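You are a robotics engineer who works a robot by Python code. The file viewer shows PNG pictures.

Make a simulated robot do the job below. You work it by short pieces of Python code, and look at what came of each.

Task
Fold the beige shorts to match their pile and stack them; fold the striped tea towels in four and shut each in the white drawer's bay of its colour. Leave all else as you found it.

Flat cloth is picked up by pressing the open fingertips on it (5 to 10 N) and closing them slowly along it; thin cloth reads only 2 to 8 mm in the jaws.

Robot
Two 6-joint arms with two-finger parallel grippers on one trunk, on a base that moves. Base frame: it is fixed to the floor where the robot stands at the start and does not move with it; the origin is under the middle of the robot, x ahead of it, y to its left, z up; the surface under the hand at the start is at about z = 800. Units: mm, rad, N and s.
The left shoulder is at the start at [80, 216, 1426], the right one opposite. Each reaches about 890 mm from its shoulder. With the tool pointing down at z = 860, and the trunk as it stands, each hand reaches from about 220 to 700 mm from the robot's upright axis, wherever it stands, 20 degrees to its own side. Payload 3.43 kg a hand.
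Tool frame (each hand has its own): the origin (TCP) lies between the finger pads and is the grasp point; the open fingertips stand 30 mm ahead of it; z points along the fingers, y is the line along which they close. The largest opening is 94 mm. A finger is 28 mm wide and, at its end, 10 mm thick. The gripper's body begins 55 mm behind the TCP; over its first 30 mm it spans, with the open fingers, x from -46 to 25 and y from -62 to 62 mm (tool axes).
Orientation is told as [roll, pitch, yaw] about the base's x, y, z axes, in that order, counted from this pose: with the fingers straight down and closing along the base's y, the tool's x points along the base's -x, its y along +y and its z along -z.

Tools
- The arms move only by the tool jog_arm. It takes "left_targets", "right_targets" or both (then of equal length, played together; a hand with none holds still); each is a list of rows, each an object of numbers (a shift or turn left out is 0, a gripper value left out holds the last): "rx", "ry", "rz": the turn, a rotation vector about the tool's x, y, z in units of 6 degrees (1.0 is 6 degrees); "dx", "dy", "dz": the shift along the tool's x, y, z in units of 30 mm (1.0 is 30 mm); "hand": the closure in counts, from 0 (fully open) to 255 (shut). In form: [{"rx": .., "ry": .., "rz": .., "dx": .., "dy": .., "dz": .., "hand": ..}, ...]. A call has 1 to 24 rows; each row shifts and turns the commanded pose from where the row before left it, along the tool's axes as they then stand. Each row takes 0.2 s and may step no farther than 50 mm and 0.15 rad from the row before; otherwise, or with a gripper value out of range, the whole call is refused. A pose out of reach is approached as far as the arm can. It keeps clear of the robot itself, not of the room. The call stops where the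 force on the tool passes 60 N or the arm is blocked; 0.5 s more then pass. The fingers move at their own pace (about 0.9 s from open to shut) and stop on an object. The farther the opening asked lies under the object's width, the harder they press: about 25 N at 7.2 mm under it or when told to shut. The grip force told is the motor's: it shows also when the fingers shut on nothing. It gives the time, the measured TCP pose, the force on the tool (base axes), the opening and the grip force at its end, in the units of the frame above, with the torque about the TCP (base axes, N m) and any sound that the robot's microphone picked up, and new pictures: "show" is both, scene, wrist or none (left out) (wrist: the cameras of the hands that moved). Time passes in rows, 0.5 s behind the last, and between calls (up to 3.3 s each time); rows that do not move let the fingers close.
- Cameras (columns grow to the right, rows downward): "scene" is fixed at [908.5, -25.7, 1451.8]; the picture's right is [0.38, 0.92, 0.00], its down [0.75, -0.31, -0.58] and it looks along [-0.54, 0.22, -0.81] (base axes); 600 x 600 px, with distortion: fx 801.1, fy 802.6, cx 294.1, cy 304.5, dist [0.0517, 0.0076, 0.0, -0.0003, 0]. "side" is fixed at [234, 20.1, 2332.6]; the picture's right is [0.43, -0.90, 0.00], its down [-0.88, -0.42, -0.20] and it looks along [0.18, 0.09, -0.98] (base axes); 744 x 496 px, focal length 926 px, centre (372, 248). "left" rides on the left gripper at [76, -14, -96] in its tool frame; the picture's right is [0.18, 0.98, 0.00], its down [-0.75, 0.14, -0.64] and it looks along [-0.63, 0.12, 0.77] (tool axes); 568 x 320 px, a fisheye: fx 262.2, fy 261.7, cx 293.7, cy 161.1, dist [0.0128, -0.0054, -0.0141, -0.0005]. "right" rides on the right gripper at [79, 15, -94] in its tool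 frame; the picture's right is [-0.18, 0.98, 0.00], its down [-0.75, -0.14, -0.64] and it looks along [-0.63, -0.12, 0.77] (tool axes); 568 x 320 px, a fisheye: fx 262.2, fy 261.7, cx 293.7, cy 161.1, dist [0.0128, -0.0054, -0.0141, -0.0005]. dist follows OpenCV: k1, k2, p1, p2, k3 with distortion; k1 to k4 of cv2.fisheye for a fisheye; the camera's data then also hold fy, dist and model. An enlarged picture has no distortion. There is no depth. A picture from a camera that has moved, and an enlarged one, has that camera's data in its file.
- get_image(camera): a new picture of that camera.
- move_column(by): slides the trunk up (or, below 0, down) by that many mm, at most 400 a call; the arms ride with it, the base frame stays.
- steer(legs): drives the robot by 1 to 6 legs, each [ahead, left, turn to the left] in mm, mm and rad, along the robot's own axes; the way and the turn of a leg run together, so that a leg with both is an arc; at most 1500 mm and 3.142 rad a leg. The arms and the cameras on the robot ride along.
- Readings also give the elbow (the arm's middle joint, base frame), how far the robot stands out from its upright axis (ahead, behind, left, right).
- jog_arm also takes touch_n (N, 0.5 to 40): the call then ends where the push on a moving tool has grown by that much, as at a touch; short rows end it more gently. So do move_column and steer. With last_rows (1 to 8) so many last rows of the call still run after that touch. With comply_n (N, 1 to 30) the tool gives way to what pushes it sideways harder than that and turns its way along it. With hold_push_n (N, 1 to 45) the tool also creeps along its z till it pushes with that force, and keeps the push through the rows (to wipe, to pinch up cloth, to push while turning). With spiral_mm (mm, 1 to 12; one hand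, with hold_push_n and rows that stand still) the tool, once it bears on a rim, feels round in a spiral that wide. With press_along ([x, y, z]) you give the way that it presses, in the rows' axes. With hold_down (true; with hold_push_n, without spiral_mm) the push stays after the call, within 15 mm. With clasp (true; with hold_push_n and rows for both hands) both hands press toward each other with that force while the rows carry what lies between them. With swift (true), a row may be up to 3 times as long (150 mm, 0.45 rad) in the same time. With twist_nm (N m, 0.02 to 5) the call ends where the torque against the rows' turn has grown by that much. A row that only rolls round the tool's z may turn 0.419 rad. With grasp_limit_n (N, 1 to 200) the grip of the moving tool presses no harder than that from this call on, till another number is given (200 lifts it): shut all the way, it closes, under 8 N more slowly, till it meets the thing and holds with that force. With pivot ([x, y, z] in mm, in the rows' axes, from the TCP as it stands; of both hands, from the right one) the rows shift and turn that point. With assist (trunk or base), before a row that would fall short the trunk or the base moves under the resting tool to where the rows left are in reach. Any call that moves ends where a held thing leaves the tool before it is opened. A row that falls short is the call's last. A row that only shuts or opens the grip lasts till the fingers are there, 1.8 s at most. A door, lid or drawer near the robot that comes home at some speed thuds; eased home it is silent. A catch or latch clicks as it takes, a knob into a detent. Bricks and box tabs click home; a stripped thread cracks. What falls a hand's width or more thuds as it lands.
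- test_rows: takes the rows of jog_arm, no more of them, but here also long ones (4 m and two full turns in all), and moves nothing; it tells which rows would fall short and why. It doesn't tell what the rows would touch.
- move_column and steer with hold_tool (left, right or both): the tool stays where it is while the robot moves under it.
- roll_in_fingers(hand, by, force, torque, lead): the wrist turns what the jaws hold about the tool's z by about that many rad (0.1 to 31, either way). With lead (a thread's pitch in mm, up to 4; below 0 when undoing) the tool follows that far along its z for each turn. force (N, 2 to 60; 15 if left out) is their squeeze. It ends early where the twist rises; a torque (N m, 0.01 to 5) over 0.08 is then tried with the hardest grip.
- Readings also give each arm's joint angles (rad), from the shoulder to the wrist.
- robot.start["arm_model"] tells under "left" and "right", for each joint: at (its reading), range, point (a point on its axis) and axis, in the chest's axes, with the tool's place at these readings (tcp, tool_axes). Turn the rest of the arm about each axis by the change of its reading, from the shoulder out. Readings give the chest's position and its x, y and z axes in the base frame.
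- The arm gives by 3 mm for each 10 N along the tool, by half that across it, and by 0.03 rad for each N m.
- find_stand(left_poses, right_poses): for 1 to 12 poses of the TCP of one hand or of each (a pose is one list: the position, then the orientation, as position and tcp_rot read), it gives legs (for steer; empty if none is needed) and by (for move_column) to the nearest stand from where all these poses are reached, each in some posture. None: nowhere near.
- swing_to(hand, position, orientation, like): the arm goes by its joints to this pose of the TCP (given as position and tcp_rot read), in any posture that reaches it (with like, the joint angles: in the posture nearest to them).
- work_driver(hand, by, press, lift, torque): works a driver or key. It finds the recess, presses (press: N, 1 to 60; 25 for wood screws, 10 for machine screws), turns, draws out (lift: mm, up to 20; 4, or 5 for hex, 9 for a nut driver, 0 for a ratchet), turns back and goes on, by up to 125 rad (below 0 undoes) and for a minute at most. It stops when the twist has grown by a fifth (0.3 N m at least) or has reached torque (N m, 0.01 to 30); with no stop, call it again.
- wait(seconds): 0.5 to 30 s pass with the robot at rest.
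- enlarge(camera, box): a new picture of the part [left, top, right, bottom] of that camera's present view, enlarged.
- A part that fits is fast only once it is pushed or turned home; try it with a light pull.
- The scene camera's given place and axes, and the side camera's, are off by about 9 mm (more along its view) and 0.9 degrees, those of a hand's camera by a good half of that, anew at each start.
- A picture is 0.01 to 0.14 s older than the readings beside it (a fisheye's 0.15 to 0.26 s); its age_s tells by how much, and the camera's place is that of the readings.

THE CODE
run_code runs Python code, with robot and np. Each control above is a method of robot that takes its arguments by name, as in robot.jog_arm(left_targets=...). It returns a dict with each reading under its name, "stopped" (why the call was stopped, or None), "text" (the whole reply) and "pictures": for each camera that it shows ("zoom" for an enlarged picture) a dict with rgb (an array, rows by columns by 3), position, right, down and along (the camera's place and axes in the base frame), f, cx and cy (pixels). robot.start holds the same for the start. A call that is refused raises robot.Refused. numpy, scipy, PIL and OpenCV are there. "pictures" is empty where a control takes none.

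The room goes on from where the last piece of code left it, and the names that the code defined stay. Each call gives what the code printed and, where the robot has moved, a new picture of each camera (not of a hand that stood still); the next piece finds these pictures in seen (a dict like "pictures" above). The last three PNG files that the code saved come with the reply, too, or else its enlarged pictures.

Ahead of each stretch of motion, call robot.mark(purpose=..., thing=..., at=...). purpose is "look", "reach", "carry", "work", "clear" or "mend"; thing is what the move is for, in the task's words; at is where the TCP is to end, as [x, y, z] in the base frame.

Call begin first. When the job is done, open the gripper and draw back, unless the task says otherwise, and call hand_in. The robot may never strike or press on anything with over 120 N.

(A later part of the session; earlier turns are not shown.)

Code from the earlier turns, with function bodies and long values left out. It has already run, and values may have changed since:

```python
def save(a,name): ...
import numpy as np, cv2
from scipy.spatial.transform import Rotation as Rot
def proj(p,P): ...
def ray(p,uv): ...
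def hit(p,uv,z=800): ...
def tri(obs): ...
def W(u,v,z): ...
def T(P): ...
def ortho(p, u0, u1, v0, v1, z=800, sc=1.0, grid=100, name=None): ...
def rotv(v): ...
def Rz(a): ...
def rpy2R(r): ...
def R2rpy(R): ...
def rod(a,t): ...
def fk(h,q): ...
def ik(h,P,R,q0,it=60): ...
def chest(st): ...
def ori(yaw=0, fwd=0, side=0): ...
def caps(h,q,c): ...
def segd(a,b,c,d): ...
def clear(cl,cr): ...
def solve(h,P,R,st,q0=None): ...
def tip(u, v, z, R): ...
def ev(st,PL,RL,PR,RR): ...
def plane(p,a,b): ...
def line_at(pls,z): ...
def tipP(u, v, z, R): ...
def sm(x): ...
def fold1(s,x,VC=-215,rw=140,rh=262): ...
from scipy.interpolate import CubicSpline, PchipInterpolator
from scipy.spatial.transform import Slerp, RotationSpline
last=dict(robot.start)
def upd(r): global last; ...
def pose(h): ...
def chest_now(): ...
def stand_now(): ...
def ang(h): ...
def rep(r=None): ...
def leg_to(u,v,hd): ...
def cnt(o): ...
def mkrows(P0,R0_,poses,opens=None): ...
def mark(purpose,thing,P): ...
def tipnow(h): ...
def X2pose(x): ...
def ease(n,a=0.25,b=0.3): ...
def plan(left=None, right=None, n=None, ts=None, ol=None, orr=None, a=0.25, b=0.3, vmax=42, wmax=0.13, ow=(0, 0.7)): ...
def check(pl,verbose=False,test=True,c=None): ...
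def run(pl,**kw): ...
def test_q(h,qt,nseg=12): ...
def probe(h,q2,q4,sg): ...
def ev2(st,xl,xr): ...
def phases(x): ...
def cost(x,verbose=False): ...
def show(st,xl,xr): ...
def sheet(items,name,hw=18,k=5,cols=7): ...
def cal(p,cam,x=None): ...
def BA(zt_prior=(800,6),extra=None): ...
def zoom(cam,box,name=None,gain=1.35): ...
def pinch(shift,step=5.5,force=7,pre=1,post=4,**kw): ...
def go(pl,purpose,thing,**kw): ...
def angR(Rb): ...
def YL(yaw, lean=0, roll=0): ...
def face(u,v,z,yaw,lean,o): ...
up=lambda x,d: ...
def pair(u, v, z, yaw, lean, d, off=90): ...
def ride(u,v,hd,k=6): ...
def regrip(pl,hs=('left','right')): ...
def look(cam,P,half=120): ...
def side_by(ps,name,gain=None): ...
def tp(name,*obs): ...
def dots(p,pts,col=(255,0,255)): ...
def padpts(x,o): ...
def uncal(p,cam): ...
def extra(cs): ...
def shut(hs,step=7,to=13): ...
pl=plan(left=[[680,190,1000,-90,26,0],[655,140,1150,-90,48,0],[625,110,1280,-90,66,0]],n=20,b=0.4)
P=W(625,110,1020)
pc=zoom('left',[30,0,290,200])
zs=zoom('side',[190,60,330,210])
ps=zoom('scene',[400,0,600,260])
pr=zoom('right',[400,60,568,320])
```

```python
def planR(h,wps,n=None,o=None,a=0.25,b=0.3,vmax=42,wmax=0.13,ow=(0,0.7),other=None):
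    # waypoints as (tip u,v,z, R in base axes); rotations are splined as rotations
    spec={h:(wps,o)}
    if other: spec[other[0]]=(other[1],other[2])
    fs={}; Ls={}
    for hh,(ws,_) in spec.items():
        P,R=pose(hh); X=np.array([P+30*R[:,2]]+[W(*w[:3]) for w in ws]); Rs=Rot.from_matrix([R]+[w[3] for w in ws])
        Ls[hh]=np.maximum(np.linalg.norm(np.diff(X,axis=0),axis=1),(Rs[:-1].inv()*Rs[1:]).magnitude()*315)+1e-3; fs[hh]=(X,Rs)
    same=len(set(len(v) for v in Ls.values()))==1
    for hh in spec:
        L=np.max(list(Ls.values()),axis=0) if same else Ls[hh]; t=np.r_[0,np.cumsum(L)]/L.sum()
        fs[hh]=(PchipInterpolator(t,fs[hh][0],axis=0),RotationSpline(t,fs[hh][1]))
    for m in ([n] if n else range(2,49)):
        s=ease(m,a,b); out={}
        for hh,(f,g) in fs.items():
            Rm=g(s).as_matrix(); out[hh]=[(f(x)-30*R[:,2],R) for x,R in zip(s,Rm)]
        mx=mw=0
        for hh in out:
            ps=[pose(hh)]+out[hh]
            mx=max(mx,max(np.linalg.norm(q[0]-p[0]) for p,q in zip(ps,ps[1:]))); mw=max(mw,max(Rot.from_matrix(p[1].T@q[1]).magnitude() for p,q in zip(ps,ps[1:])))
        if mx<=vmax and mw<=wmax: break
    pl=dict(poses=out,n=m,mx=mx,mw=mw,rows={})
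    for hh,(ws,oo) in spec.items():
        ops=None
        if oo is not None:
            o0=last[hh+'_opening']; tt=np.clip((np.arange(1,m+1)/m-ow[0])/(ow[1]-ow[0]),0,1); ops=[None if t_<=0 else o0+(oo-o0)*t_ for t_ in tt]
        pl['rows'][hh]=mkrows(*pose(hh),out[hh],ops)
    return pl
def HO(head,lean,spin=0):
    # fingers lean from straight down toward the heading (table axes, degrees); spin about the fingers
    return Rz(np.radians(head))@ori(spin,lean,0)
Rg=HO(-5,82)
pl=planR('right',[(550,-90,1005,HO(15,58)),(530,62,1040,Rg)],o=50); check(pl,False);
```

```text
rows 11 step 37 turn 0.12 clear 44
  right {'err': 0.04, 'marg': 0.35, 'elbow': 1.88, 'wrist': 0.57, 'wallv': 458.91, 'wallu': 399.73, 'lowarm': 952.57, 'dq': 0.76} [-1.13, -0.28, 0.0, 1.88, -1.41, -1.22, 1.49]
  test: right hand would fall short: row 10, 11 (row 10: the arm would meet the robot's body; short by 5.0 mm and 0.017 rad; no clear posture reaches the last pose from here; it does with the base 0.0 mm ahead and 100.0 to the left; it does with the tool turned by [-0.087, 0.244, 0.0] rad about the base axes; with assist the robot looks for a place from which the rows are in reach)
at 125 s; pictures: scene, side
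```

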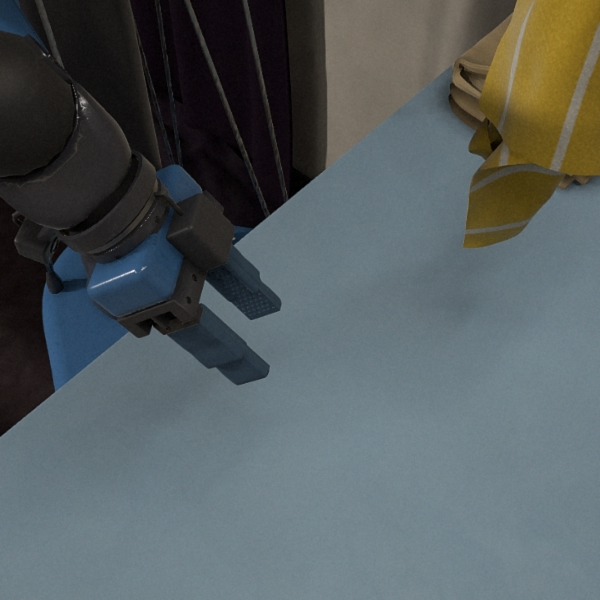

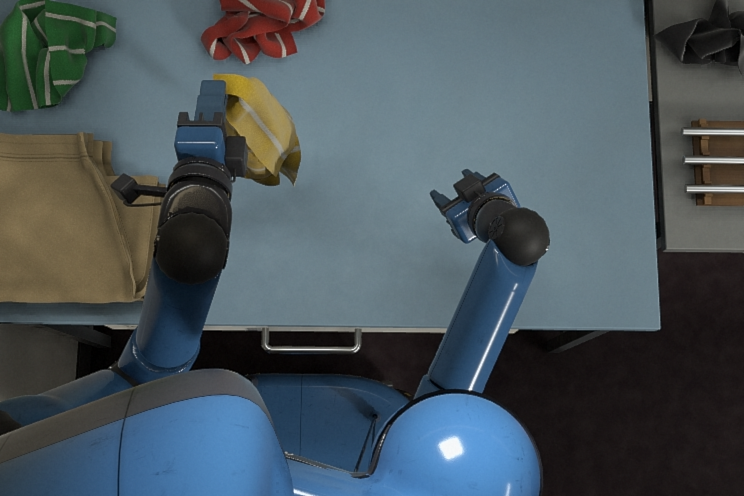

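```python
RL=HO(28,66,-90)
for hd_,ln in [(12,70),(20,72),(25,80)]:
    Rg=HO(hd_,ln); z=T(Rg[:,2]); tipR=np.array([722,28,1030])-65*z
    pl=planR('right',[(*tipR,Rg)],o=50,other=('left',[(730,90,1282,RL)],None)); check(pl,False)
```

```text
rows 8 step 37 turn 0.11 clear 51
  right {'err': 0.03, 'marg': 0.45, 'elbow': 2.0, 'wrist': 0.61, 'wallv': 536.0, 'wallu': 328.53, 'lowarm': 994.72, 'dq': 0.28} [-0.42, -0.2, 0.0, 2.0, -0.36, -0.61, 0.37]
  left {'err': 0.0, 'marg': 0.11, 'elbow': 1.87, 'wrist': 1.6, 'wallv': 268.35, 'wallu': 259.1, 'lowarm': 1060.6, 'dq': 0.1} [-0.7, 0.54, 0.0, 1.87, -1.02, -1.64, -0.89]
  test: every row is in reach
rows 7 step 40 turn 0.12 clear 90
  right {'err': 0.03, 'marg': 0.48, 'elbow': 1.99, 'wrist': 0.51, 'wallv': 559.55, 'wallu': 326.5, 'lowarm': 987.46, 'dq': 0.2} [-0.28, -0.22, 0.0, 1.99, 0.13, -0.51, -0.13]
  left {'err': 0.0, 'marg': 0.12, 'elbow': 1.87, 'wrist': 1.61, 'wallv': 268.35, 'wallu': 259.1, 'lowarm': 1061.2, 'dq': 0.12} [-0.7, 0.54, 0.0, 1.87, -1.02, -1.64, -0.89]
  test: every row is in reach
rows 8 step 33 turn 0.12 clear 129
  right {'err': 0.02, 'marg': 0.51, 'elbow': 1.87, 'wrist': 0.34, 'wallv': 576.69, 'wallu': 326.4, 'lowarm': 958.7, 'dq': 0.21} [-0.19, -0.24, 0.0, 1.87, 0.81, -0.34, -0.82]
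  left {'err': 0.0, 'marg': 0.11, 'elbow': 1.87, 'wrist': 1.6, 'wallv': 268.35, 'wallu': 259.1, 'lowarm': 1060.6, 'dq': 0.1} [-0.7, 0.54, 0.0, 1.87, -1.02, -1.64, -0.89]
  test: every row is in reach
at 125 s; pictures: scene, side
```

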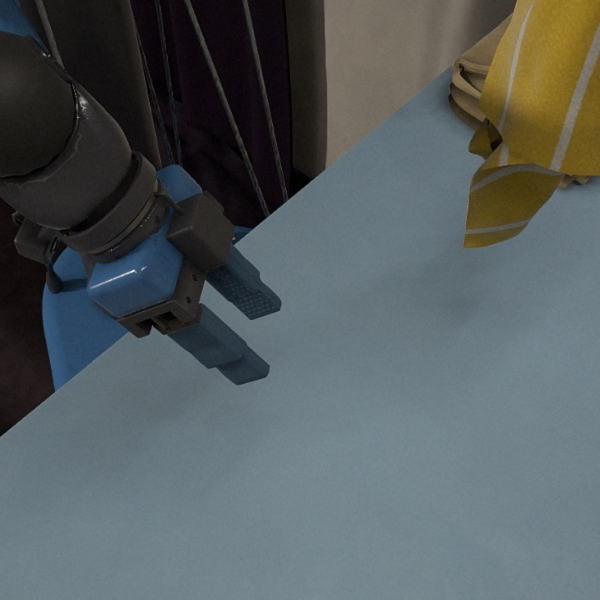

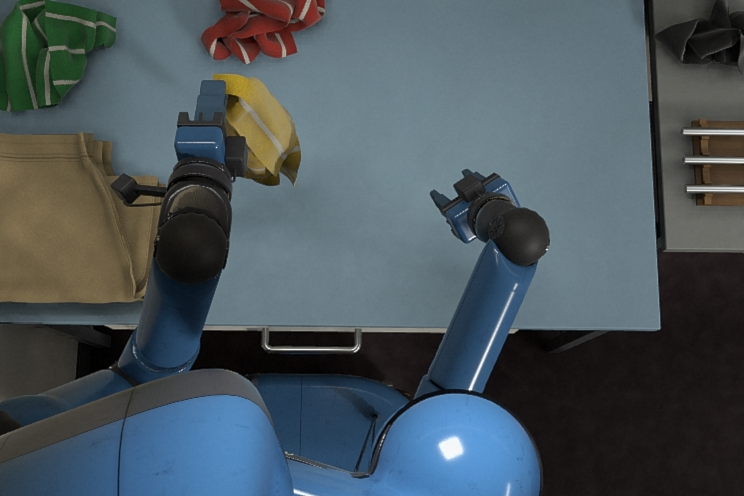

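```python
Rg=HO(14,70); z=T(Rg[:,2]); tipR=np.array([718,28,1032])-68*z
pl=planR('right',[(*tipR,Rg)],o=50,other=('left',[(725,90,1282,RL)],None),n=12,a=0.45,b=0.5)
r=go(pl,'reach','yellow tea towel',at='right')
r=upd(robot.wait(seconds=1.5))
P=W(718,28,1025)
pr=look('right',P,70); ps=look('scene',P,90); zs=look('side',P,100)
side_by([pr,ps],'z1.png',1.9); side_by([zs],'z2.png',1.6);
```

```text
rows 12 step 29 turn 0.09 clear 57
  right {'err': 0.05, 'marg': 0.44, 'elbow': 2.03, 'wrist': 0.6, 'wallv': 542.39, 'wallu': 334.68, 'lowarm': 997.74, 'dq': 0.18} [-0.4, -0.22, 0.0, 2.03, -0.26, -0.6, 0.27]
  left {'err': 0.02, 'marg': 0.09, 'elbow': 1.88, 'wrist': 1.6, 'wallv': 268.35, 'wallu': 264.11, 'lowarm': 1059.19, 'dq': 0.08} [-0.71, 0.53, 0.0, 1.88, -1.02, -1.65, -0.9]
stopped: None
t 128.2 stand u 110 v 69 hd 0.0 H 1460
left tip [ 725.7   89.4 1281.8] ang [-37.5  53.7  46.6] F [-1.6  2.  -0.5] open 4.3 grip 25.1 q [-0.709, 0.531, 0.0, 1.878, -1.021, -1.651, -0.901]
right tip [ 655.4   12.2 1055.3] ang [36.3 65.7 33.9] F [-6.4  0.7  0.9] open 50.2 grip 0.1 q [-0.394, -0.227, 0.0, 2.03, -0.246, -0.599, 0.257]
at 130 s; pictures: scene, right, left, side, z1.png, z2.png
```

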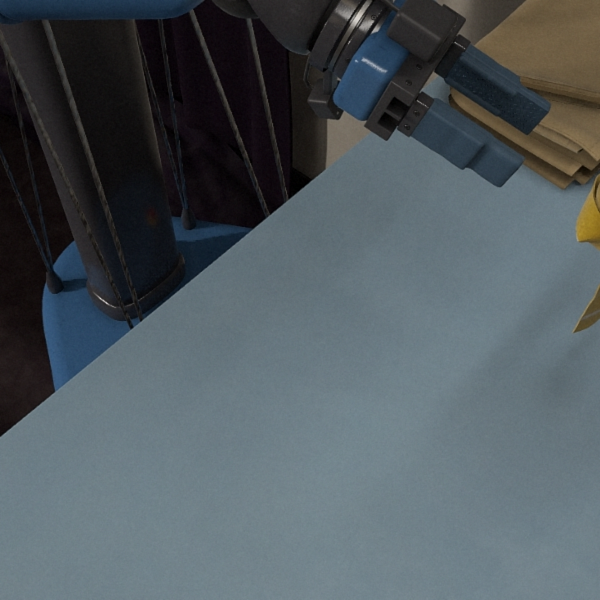

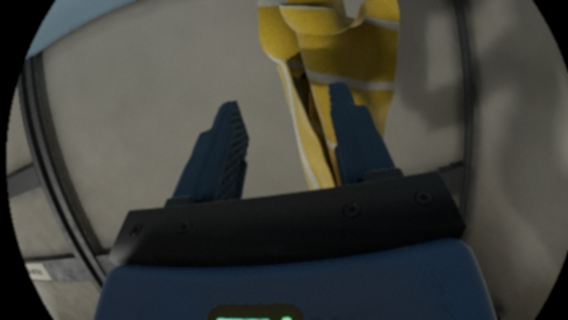

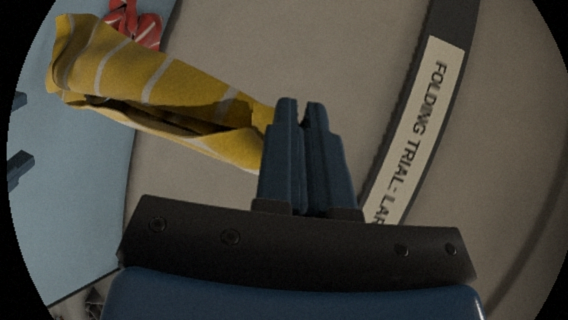

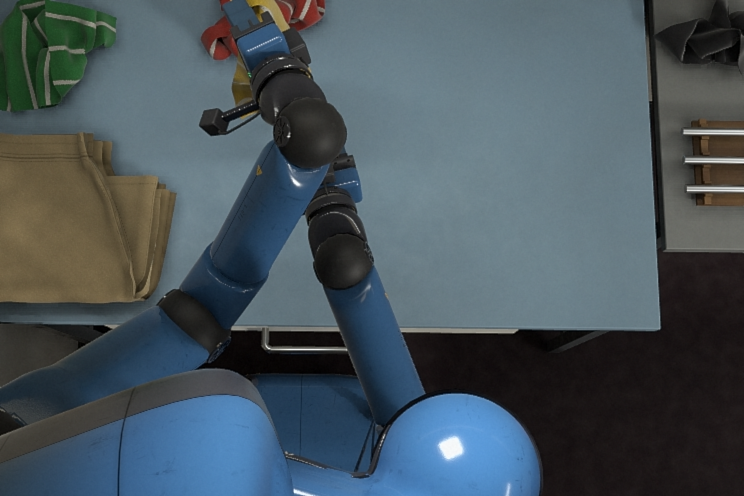

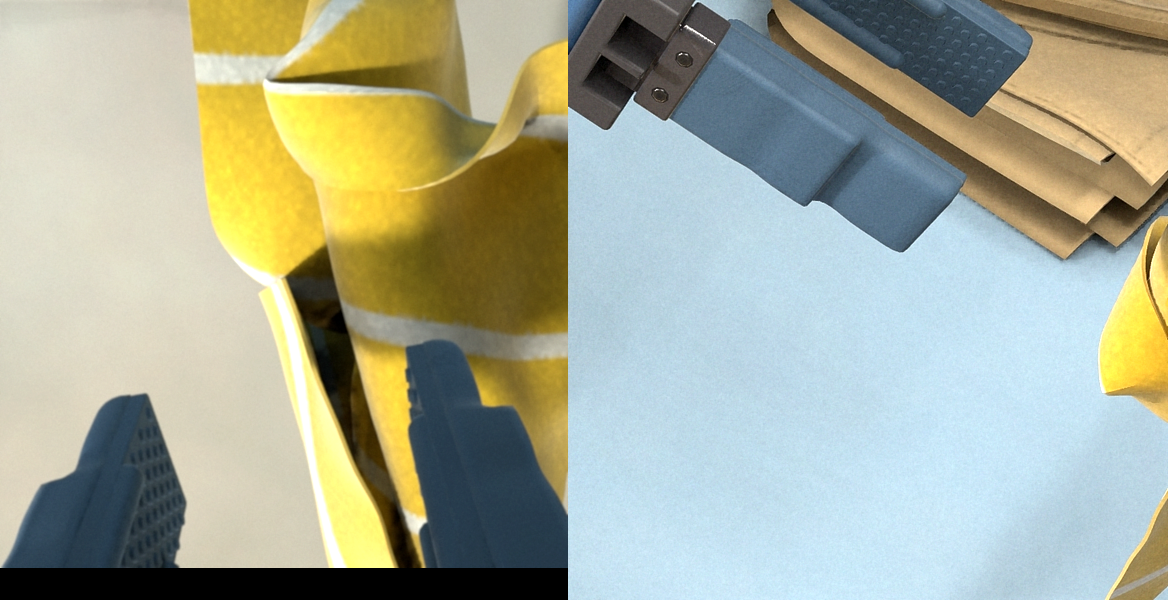

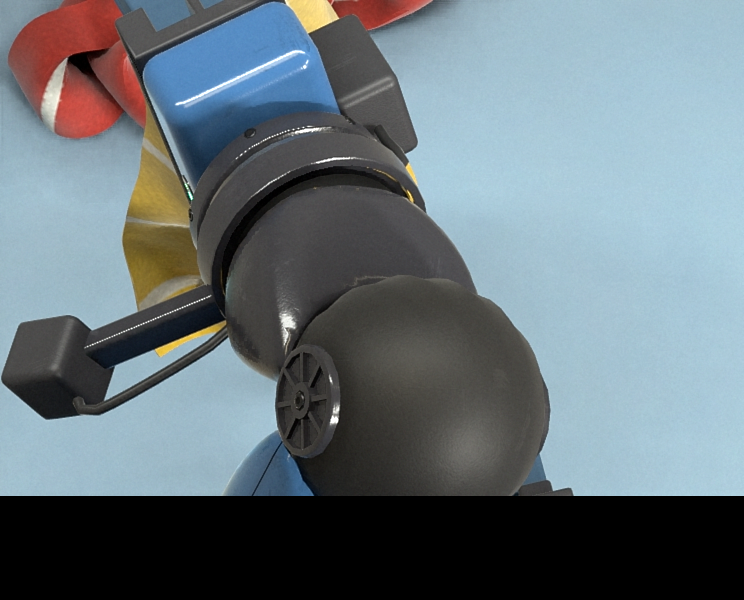

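```python
pr=look('right',P,70); pc=look('left',P,70)
side_by([pr,pc],'z1.png',1.9);
```

```text
at 130 s; pictures: z1.png
```

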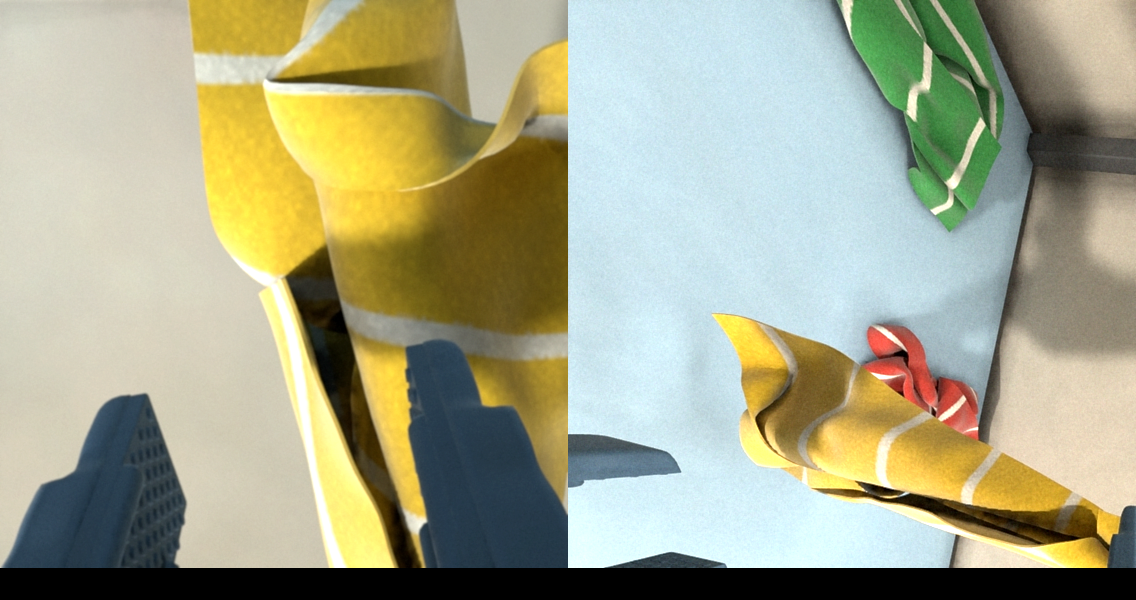

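```python
for uv in [(828-568,493),(813-568,490),(858-568,497)]:
    tp('B %s'%(uv,),(pr,(286,278)),(pc,uv)); tp('   alt',(pr,(260,292)),(pc,uv))
tp('fold stripe',(pr,(343,312)),(pc,(808-568,465)))
tp('fold stripe2',(pr,(400,520)),(pc,(885-568,483)))
print(proj(pr,W(717,28,1024)),proj(pc,W(717,28,1024)))
pc2=zoom('left',[45,75,135,135]); side_by([pc2],'z1.png',1.9); print(proj(pc2,W(717,28,1024)))
```

```text
B (260, 493) [ 728.1   27.1 1023.2] [1.6, 1.6]
   alt [ 728.9   23.1 1024.3] [2.6, 2.6]
B (245, 490) [ 720.1   26.9 1023.2] [0.4, 0.4]
   alt [ 720.7   23.  1024.3] [3.6, 3.6]
B (290, 497) [ 746.4   28.5 1023.1] [3.3, 3.3]
   alt [ 747.4   24.2 1024.2] [1.2, 1.2]
fold stripe [ 713.    43.4 1033.6] [3.4, 3.4]
fold stripe2 [ 720.4   52.8 1098.3] [3.0, 3.0]
[291.  280.2] [239.7 487.6]
[184.7 286.7]
at 130 s; pictures: z1.png
```

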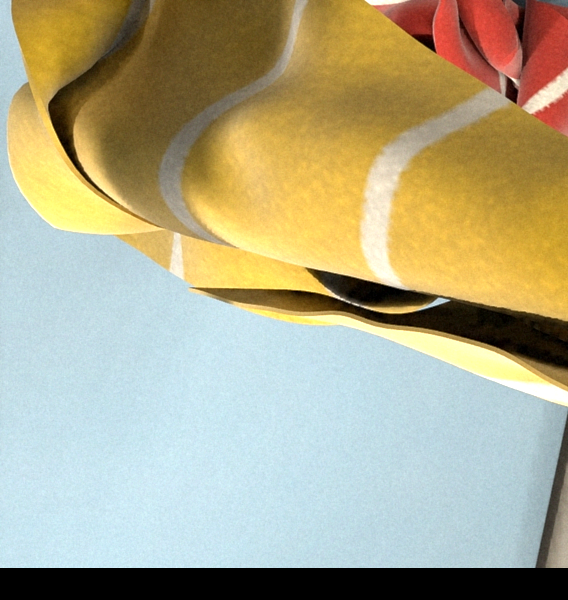

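```python
Rg=HO(3,75); z=T(Rg[:,2]); y=T(Rg[:,1])
G=np.array([749,34,1034])-15*y
pl=planR('right',[(*(G-52*z),Rg),(*G,Rg)],o=30,n=9,ow=(0,0.4),b=0.5); r=go(pl,'reach','yellow tea towel')
P=W(735,25,1035)
pr=look('right',P,50); pc=look('left',P,50); side_by([pr,pc],'z1.png',1.9);
```

```text
rows 9 step 16 turn 0.07 clear 47
  right {'err': 0.02, 'marg': 0.55, 'elbow': 1.65, 'wrist': 0.52, 'wallv': 516.39, 'wallu': 241.69, 'lowarm': 963.8, 'dq': 0.18} [-0.43, 0.03, 0.0, 1.65, -0.8, -0.52, 0.83]
stopped: None
t 132.0 stand u 110 v 69 hd 0.0 H 1460
left tip [ 725.7   89.4 1281.5] ang [-37.9  53.7  46.4] F [-1.6  2.  -0.4] open 4.3 grip 24.8 q [-0.709, 0.531, 0.0, 1.878, -1.021, -1.651, -0.901]
right tip [ 749.9   18.5 1034.7] ang [10.6 75.  10.1] F [-5.2 -0.7  0.9] open 30.0 grip 0.1 q [-0.433, 0.028, 0.0, 1.648, -0.812, -0.527, 0.841]
at 132 s; pictures: scene, right, side, z1.png
```

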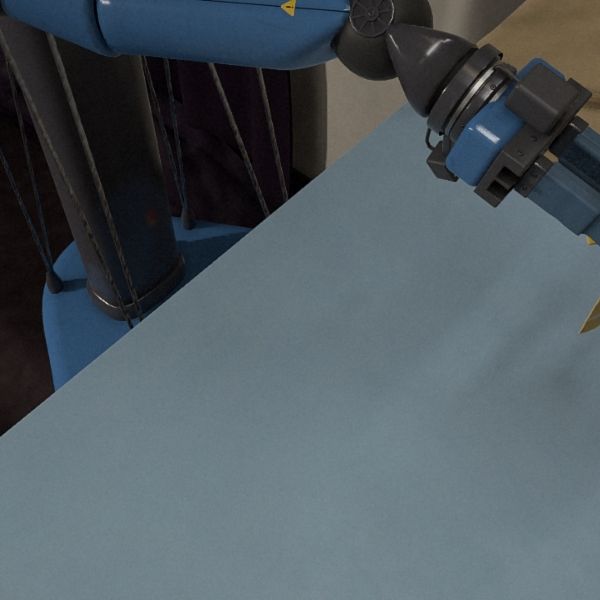

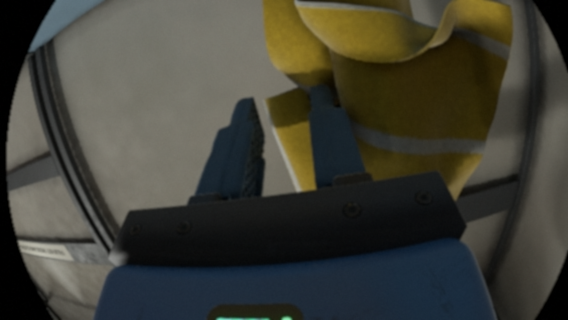

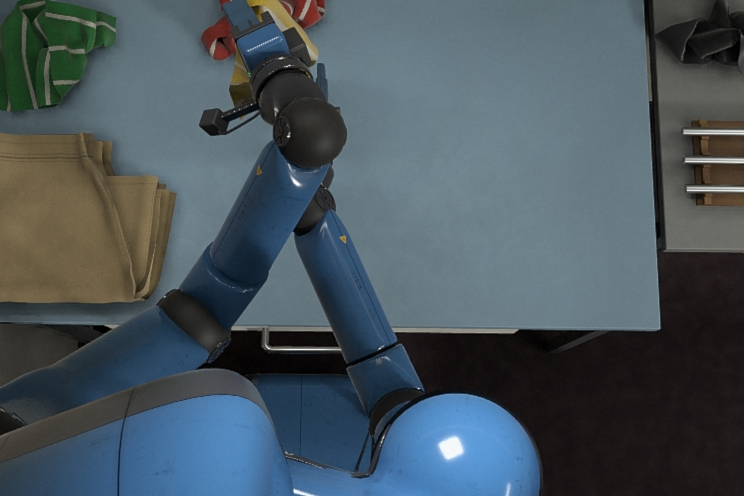

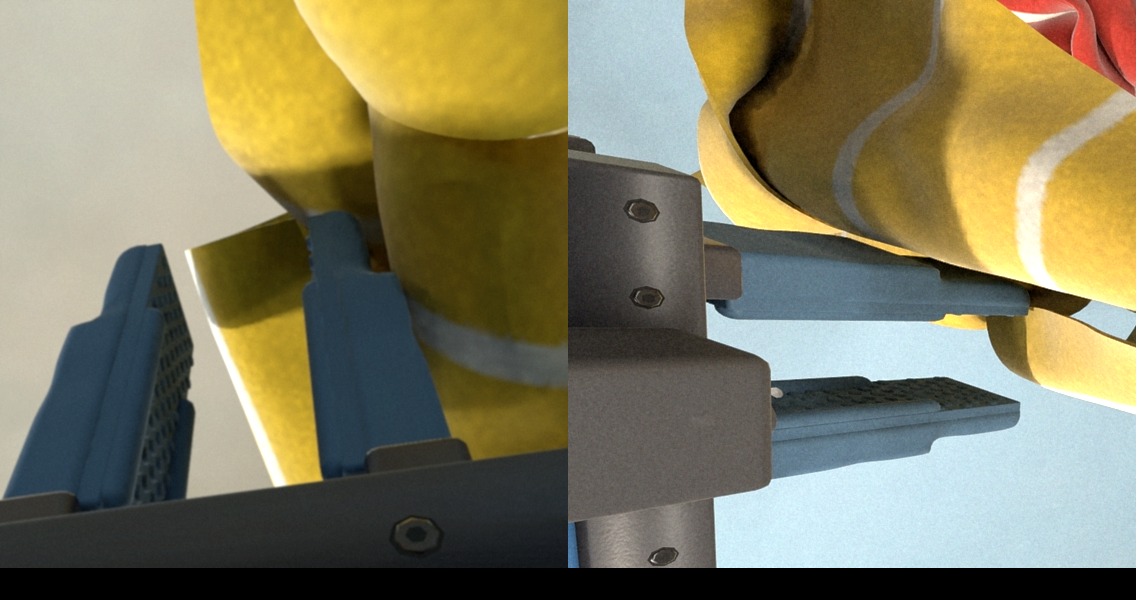

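```python
pl=planR('right',[(*(G-48*z),Rg)],n=4); r=go(pl,'mend','yellow tea towel')
r=upd(robot.wait(seconds=1.0))
pr=look('right',P,50); pc=look('left',P,50); side_by([pr,pc],'z1.png',1.9);
```

```text
rows 4 step 15 turn 0.00 clear 52
  right {'err': 0.0, 'marg': 0.75, 'elbow': 1.68, 'wrist': 0.54, 'wallv': 516.84, 'wallu': 250.8, 'lowarm': 966.29, 'dq': 0.05} [-0.48, -0.09, 0.0, 1.81, -0.81, -0.6, 0.83]
stopped: None
t 134.4 stand u 110 v 69 hd 0.0 H 1460
left tip [ 725.6   89.5 1281.5] ang [-37.9  53.7  46.4] F [-1.7  2.  -0.2] open 4.3 grip 24.9 q [-0.709, 0.531, 0.0, 1.878, -1.021, -1.651, -0.901]
right tip [ 703.5   16.8 1046.6] ang [10.5 74.6 10.4] F [-5.1 -1.2 -0.2] open 30.0 grip 0.2 q [-0.487, -0.087, 0.0, 1.813, -0.803, -0.604, 0.833]
at 136 s; pictures: scene, right, side, z1.png
```

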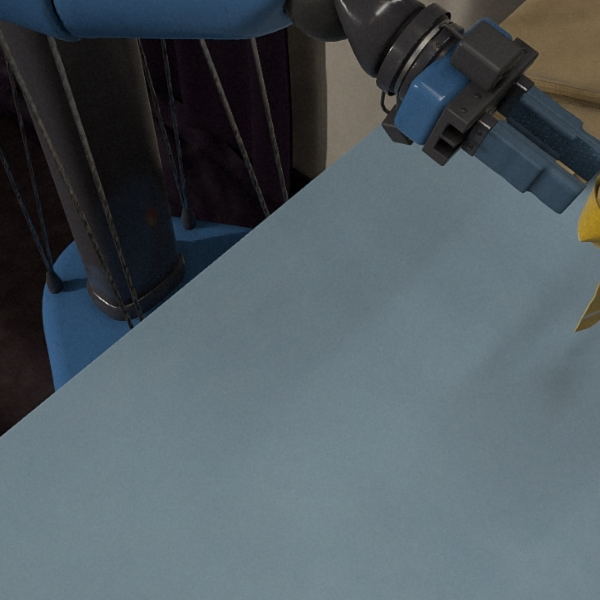

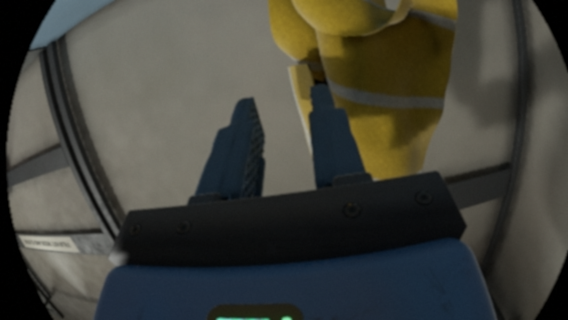

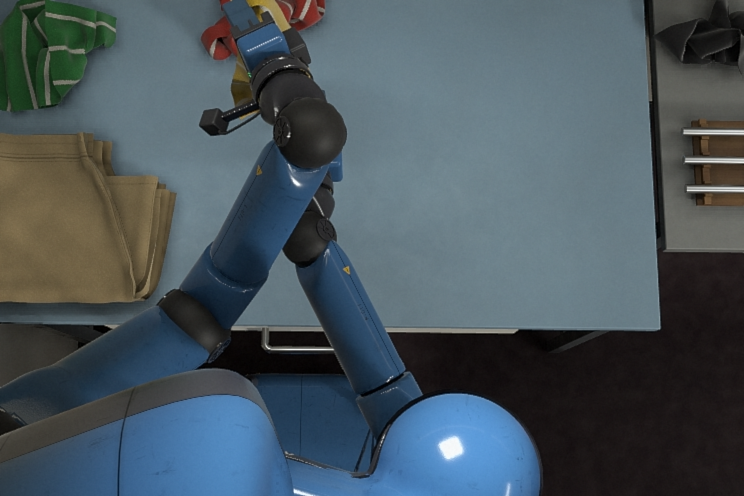

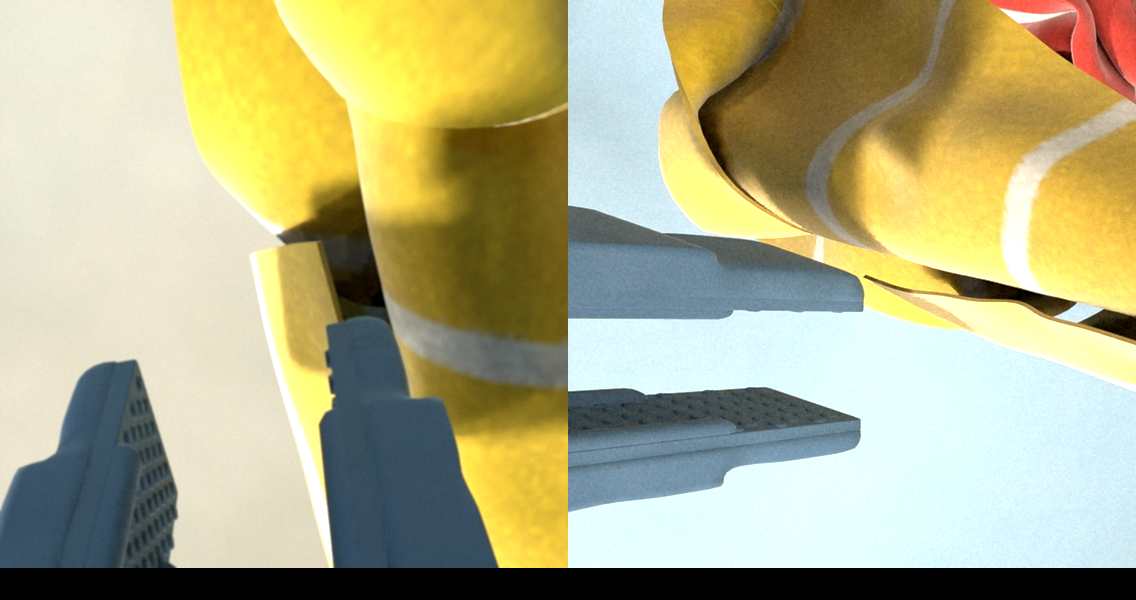

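```python
tp('B',(pr,(320,241)),(pc,(865-568,277)))
for uv in [(890-568,285),(915-568,291),(945-568,296)]: tp('edge',(pr,(338,318)),(pc,uv))
tp('bulge',(pr,(251,254)),(pc,(950-568,328)))
tp('fold',(pr,(388,312)),(pc,(875-568,250)))
print([T(p) for p in padpts(tipnow('right'),30)])
```

```text
B [ 724.9   34.1 1021.3] [0.2, 0.2]
edge [ 724.    35.5 1035. ] [0.5, 0.5]
edge [ 729.3   35.3 1035.9] [0.0, 0.0]
edge [ 736.    35.5 1036.9] [0.1, 0.1]
bulge [ 746.1   20.9 1022.6] [0.3, 0.3]
fold [ 720.1   44.8 1034.9] [1.0, 1.0]
[array([ 708.2,    2.1, 1059.8]), array([ 706.8,   32.1, 1059.9]), array([ 700.9,    1.9, 1032.8]), array([ 699.4,   31.8, 1032.9])]
at 136 s; pictures: none, as the robot has not moved
```

```python
Rg=HO(-8,82,-8); z=T(Rg[:,2]); y=T(Rg[:,1]); x=T(Rg[:,0]); print(x,y,z)
if x[1]>0: Rg=HO(-8,82,8); z=T(Rg[:,2]); y=T(Rg[:,1]); x=T(Rg[:,0])
E=np.array([725,40,1033.]); G=E+27*z-15*y; print(x,G)
pl=planR('right',[(*(G-45*z),Rg),(*G,Rg)],n=9,b=0.5); r=go(pl,'mend','yellow tea towel')
pr=look('right',P,50); pc=look('left',P,50); side_by([pr,pc],'z1.png',1.9);
```

```text
[-0.1  0.2 -1. ] [0.2 1.  0.1] [ 1.  -0.1 -0.1]
[-0.2 -0.1 -1. ] [ 749.7   21.5 1031.3]
rows 9 step 17 turn 0.07 clear 51
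  right {'err': 0.03, 'marg': 0.77, 'elbow': 1.48, 'wrist': 0.61, 'wallv': 486.5, 'wallu': 242.02, 'lowarm': 942.58, 'dq': 0.15} [-0.55, 0.09, 0.0, 1.48, -1.36, -0.7, 1.27]
stopped: None
t 138.8 stand u 110 v 69 hd 0.0 H 1460
left tip [ 725.8   89.5 1281.5] ang [-37.9  53.7  46.4] F [-1.5  1.9 -0.4] open 4.3 grip 25.1 q [-0.709, 0.531, 0.0, 1.878, -1.021, -1.651, -0.901]
right tip [ 749.5   21.5 1031.4] ang [-36.8  78.8 -44.8] F [-6.  -0.4 -0.2] open 30.0 grip 0.2 q [-0.546, 0.084, 0.0, 1.484, -1.36, -0.696, 1.26]
at 139 s; pictures: scene, right, side, z1.png
```

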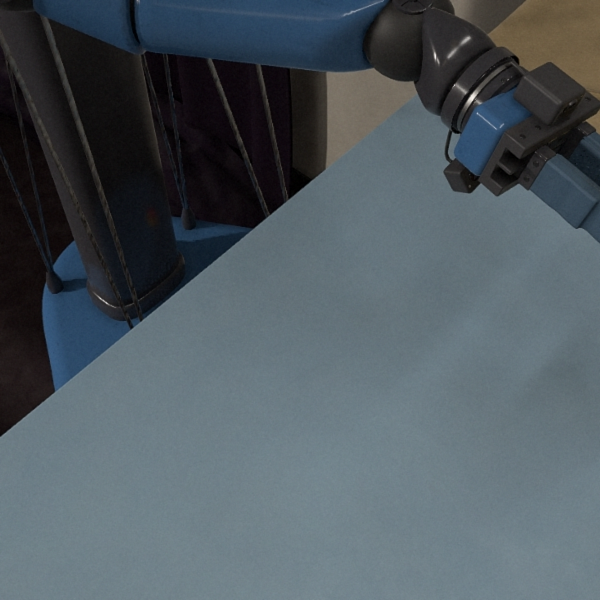

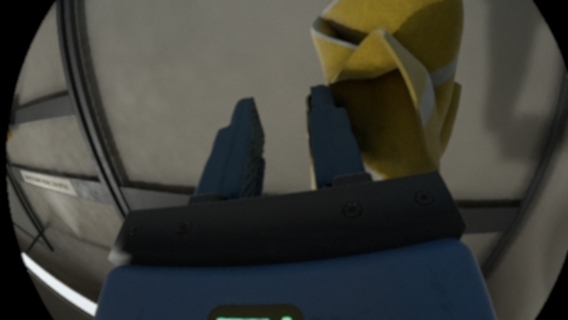

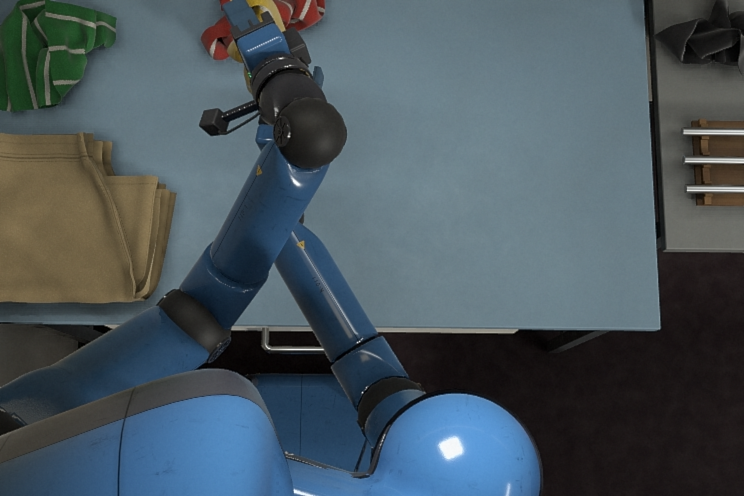

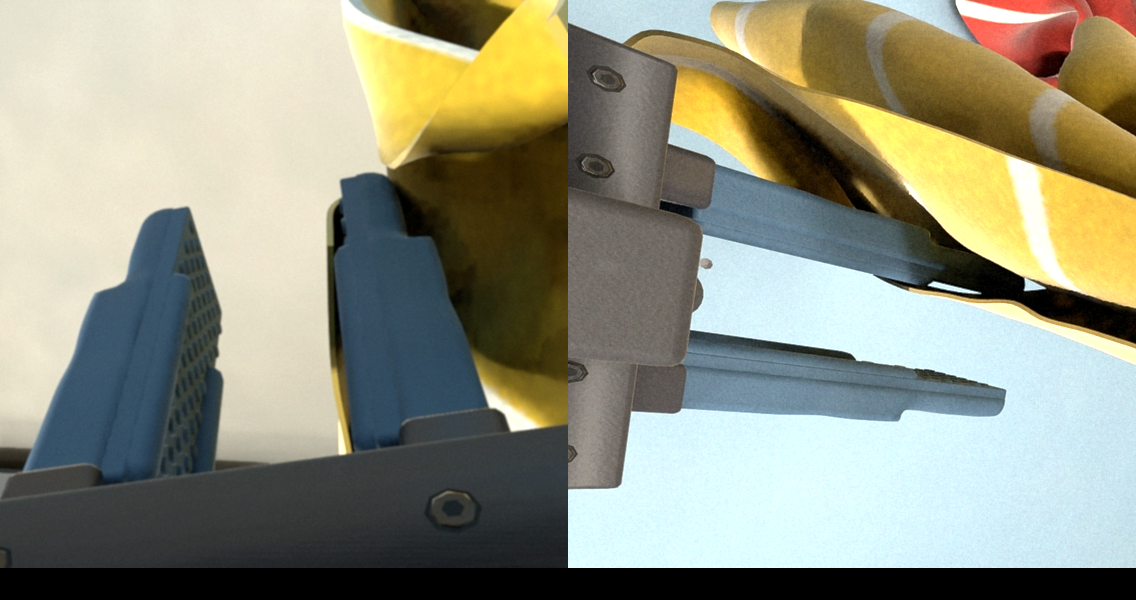

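```python
mark('reach','yellow tea towel',pose('right')[0])
r=upd(robot.jog_arm(right_targets=[{'hand':255}])); rep(r)
pr=look('right',P,50); pc=look('left',P,50); side_by([pr,pc],'z1.png',1.9);
```

```text
stopped: None
t 140.2 stand u 110 v 69 hd 0.0 H 1460
left tip [ 725.7   89.6 1281.6] ang [-37.9  53.7  46.4] F [-1.7  1.9 -0.2] open 4.3 grip 24.9 q [-0.709, 0.531, 0.0, 1.878, -1.021, -1.651, -0.901]
right tip [ 749.5   21.5 1030.9] ang [-36.7  78.9 -44.2] F [-6.2 -2.3 -0.9] open 5.3 grip 25.0 q [-0.545, 0.084, 0.0, 1.484, -1.356, -0.693, 1.267]
at 141 s; pictures: scene, right, side, z1.png
```

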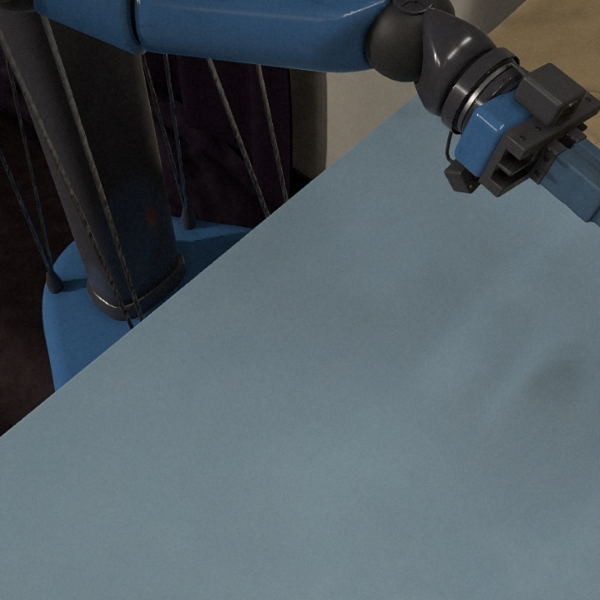

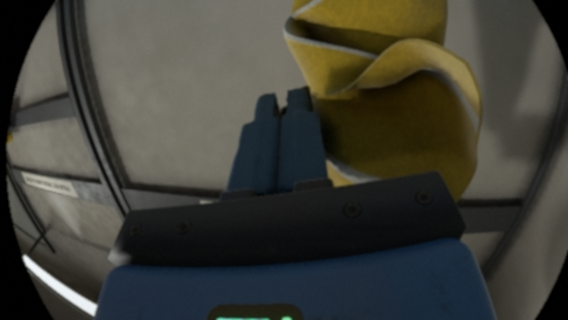

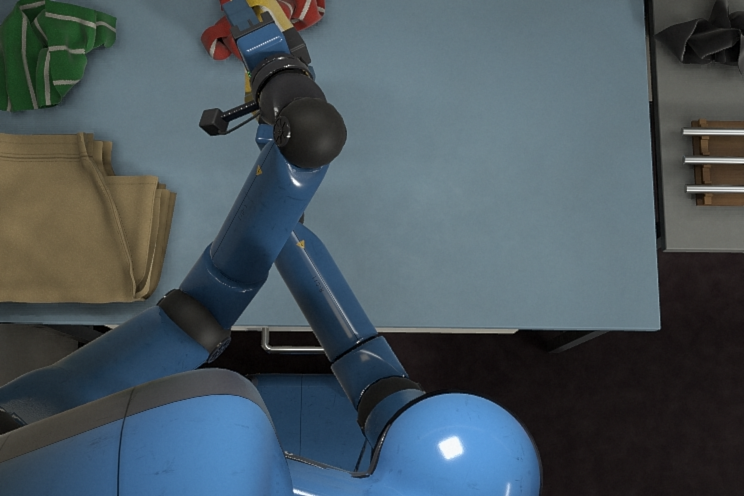

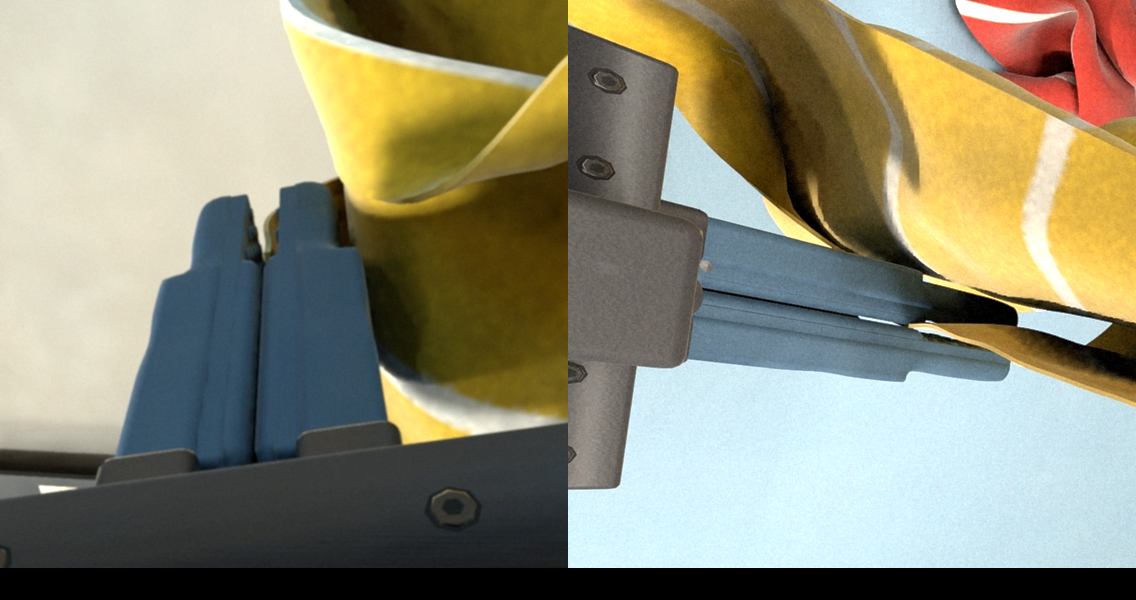

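```python
def swing_pair(Lend,Rend,RLe,RRe,fr=(0.33,0.66),slack=10):
    l0=tipnow('left')[:3]; r0=tipnow('right')[:3]; Lend=np.array(Lend,float); Rend=np.array(Rend,float)
    d0=l0-r0; d1=Lend-Rend; m0=(l0+r0)/2; m1=(Lend+Rend)/2
    sl=Slerp([0,1],Rot.from_matrix([pose('left')[1],RLe])); sr=Slerp([0,1],Rot.from_matrix([pose('right')[1],RRe]))
    L=[];R=[]
    for f in list(fr)+[1]:
        e=(1-f)*d0/np.linalg.norm(d0)+f*d1/np.linalg.norm(d1); e/=np.linalg.norm(e)
        d=(1-f)*np.linalg.norm(d0)+f*np.linalg.norm(d1)-(slack if f<1 else 0); m=(1-f)*m0+f*m1
        L.append((*(m+e*d/2),sl(f).as_matrix())); R.append((*(m-e*d/2),sr(f).as_matrix()))
    return L,R
L,R=swing_pair([650,160,1165],[650,-92,1165],HO(0,48,-90),HO(0,48,90))
pl=planR('left',L,other=('right',R,None),n=18,a=0.35,b=0.45); r=go(pl,'work','yellow tea towel')
r=upd(robot.wait(seconds=1.0))
P=W(650,35,1020)
pr=look('right',P,170); pc=look('left',P,170); side_by([pc,pr],'z1.png',1.8); zs=look('side',W(650,35,1100),190); side_by([zs],'z2.png',1.5);
```

```text
rows 18 step 20 turn 0.12 clear 82
  left {'err': 0.03, 'marg': 0.24, 'elbow': 1.89, 'wrist': 1.64, 'wallv': 268.11, 'wallu': 264.24, 'lowarm': 1052.28, 'dq': 0.06} [-0.41, 0.11, 0.0, 2.32, -0.3, -1.64, -1.31]
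  right {'err': 0.05, 'marg': 0.18, 'elbow': 1.49, 'wrist': 0.6, 'wallv': 495.59, 'wallu': 243.08, 'lowarm': 943.22, 'dq': 0.3} [-0.19, 0.06, 0.0, 2.39, -0.14, -1.62, -1.45]
stopped: None
t 148.2 stand u 110 v 69 hd 0.0 H 1460
left tip [ 650.7  160.  1164.9] ang [-89.9  48.1  -0. ] F [-0.   1.1  1.1] open 4.1 grip 25.3 q [-0.412, 0.112, 0.0, 2.323, -0.302, -1.635, -1.306]
right tip [ 650.1  -91.6 1165.9] ang [90.4 48.2  0.2] F [-3.8 -0.8 -1.4] open 5.0 grip 24.7 q [-0.188, 0.063, 0.0, 2.391, -0.138, -1.621, -1.456]
at 150 s; pictures: scene, right, left, side, z1.png, z2.png
```

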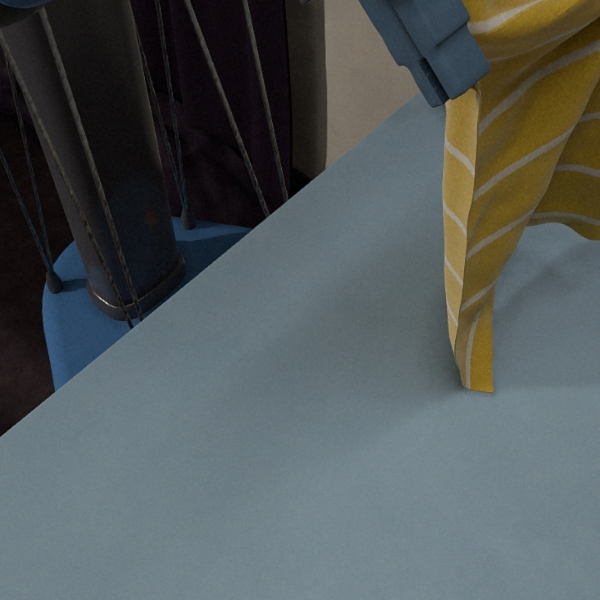

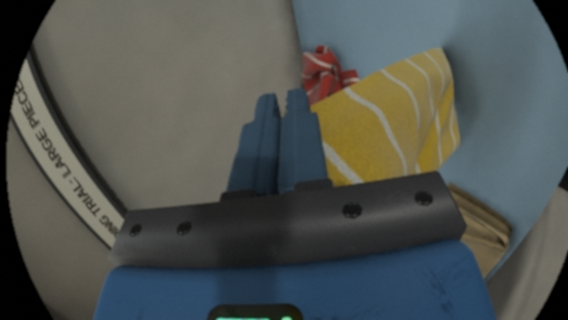

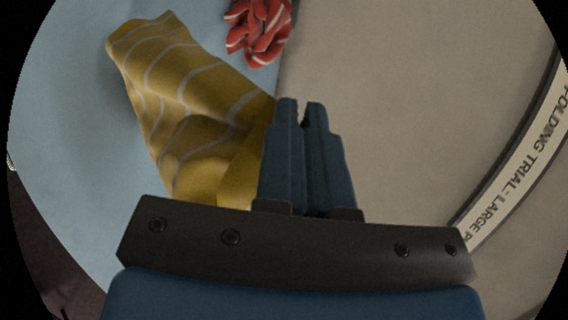

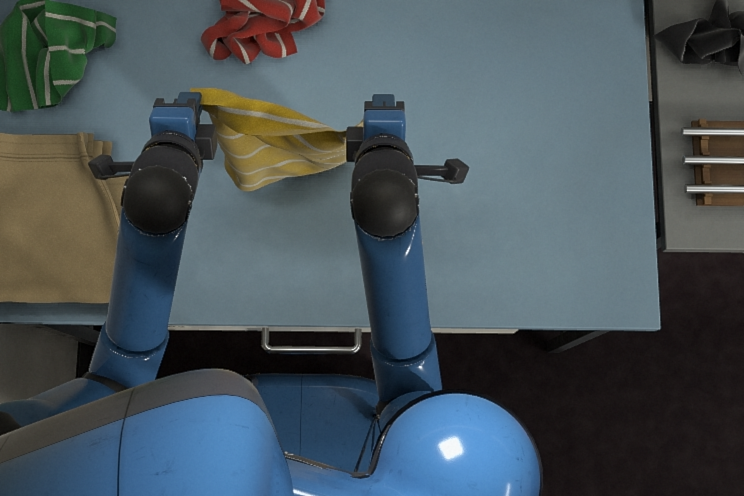

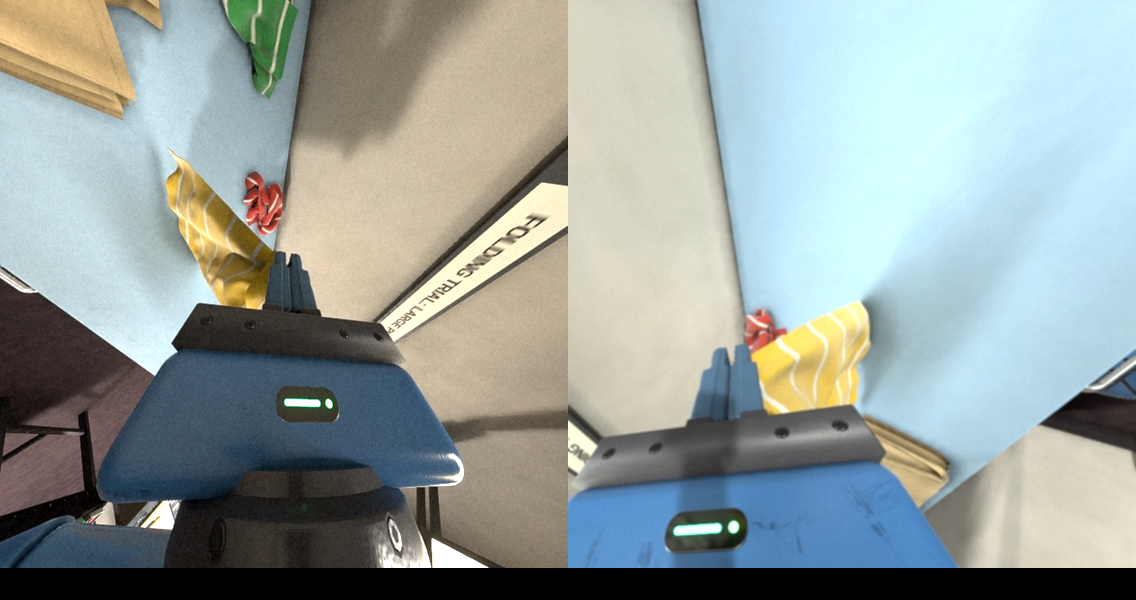

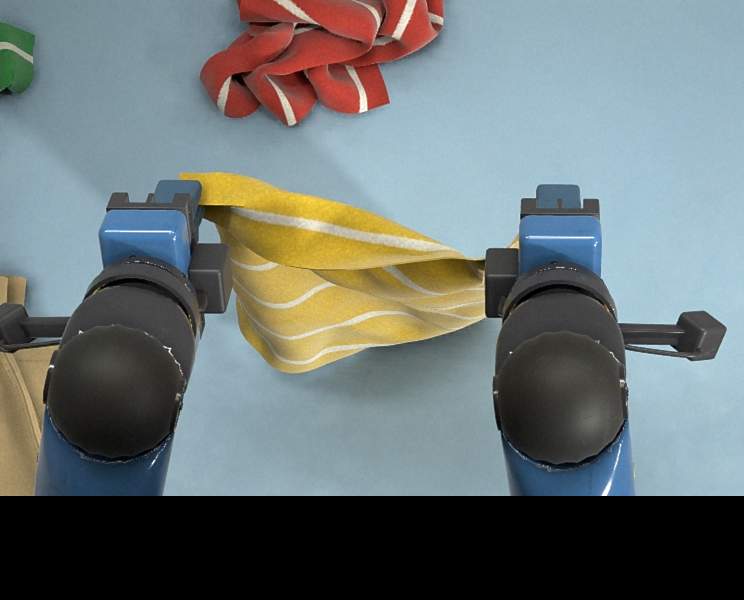

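```python
pc=zoom('left',[90,0,300,220]); pr=zoom('right',[290,30,480,200]); ps=zoom('scene',[380,0,600,420]); zs=zoom('side',[170,70,390,210])
side_by([pc,pr],'z1.png',1.8); side_by([ps],'z2.png',1.8); side_by([zs],'z3.png',1.5);
```

```text
at 154 s; pictures: z1.png, z2.png, z3.png
```

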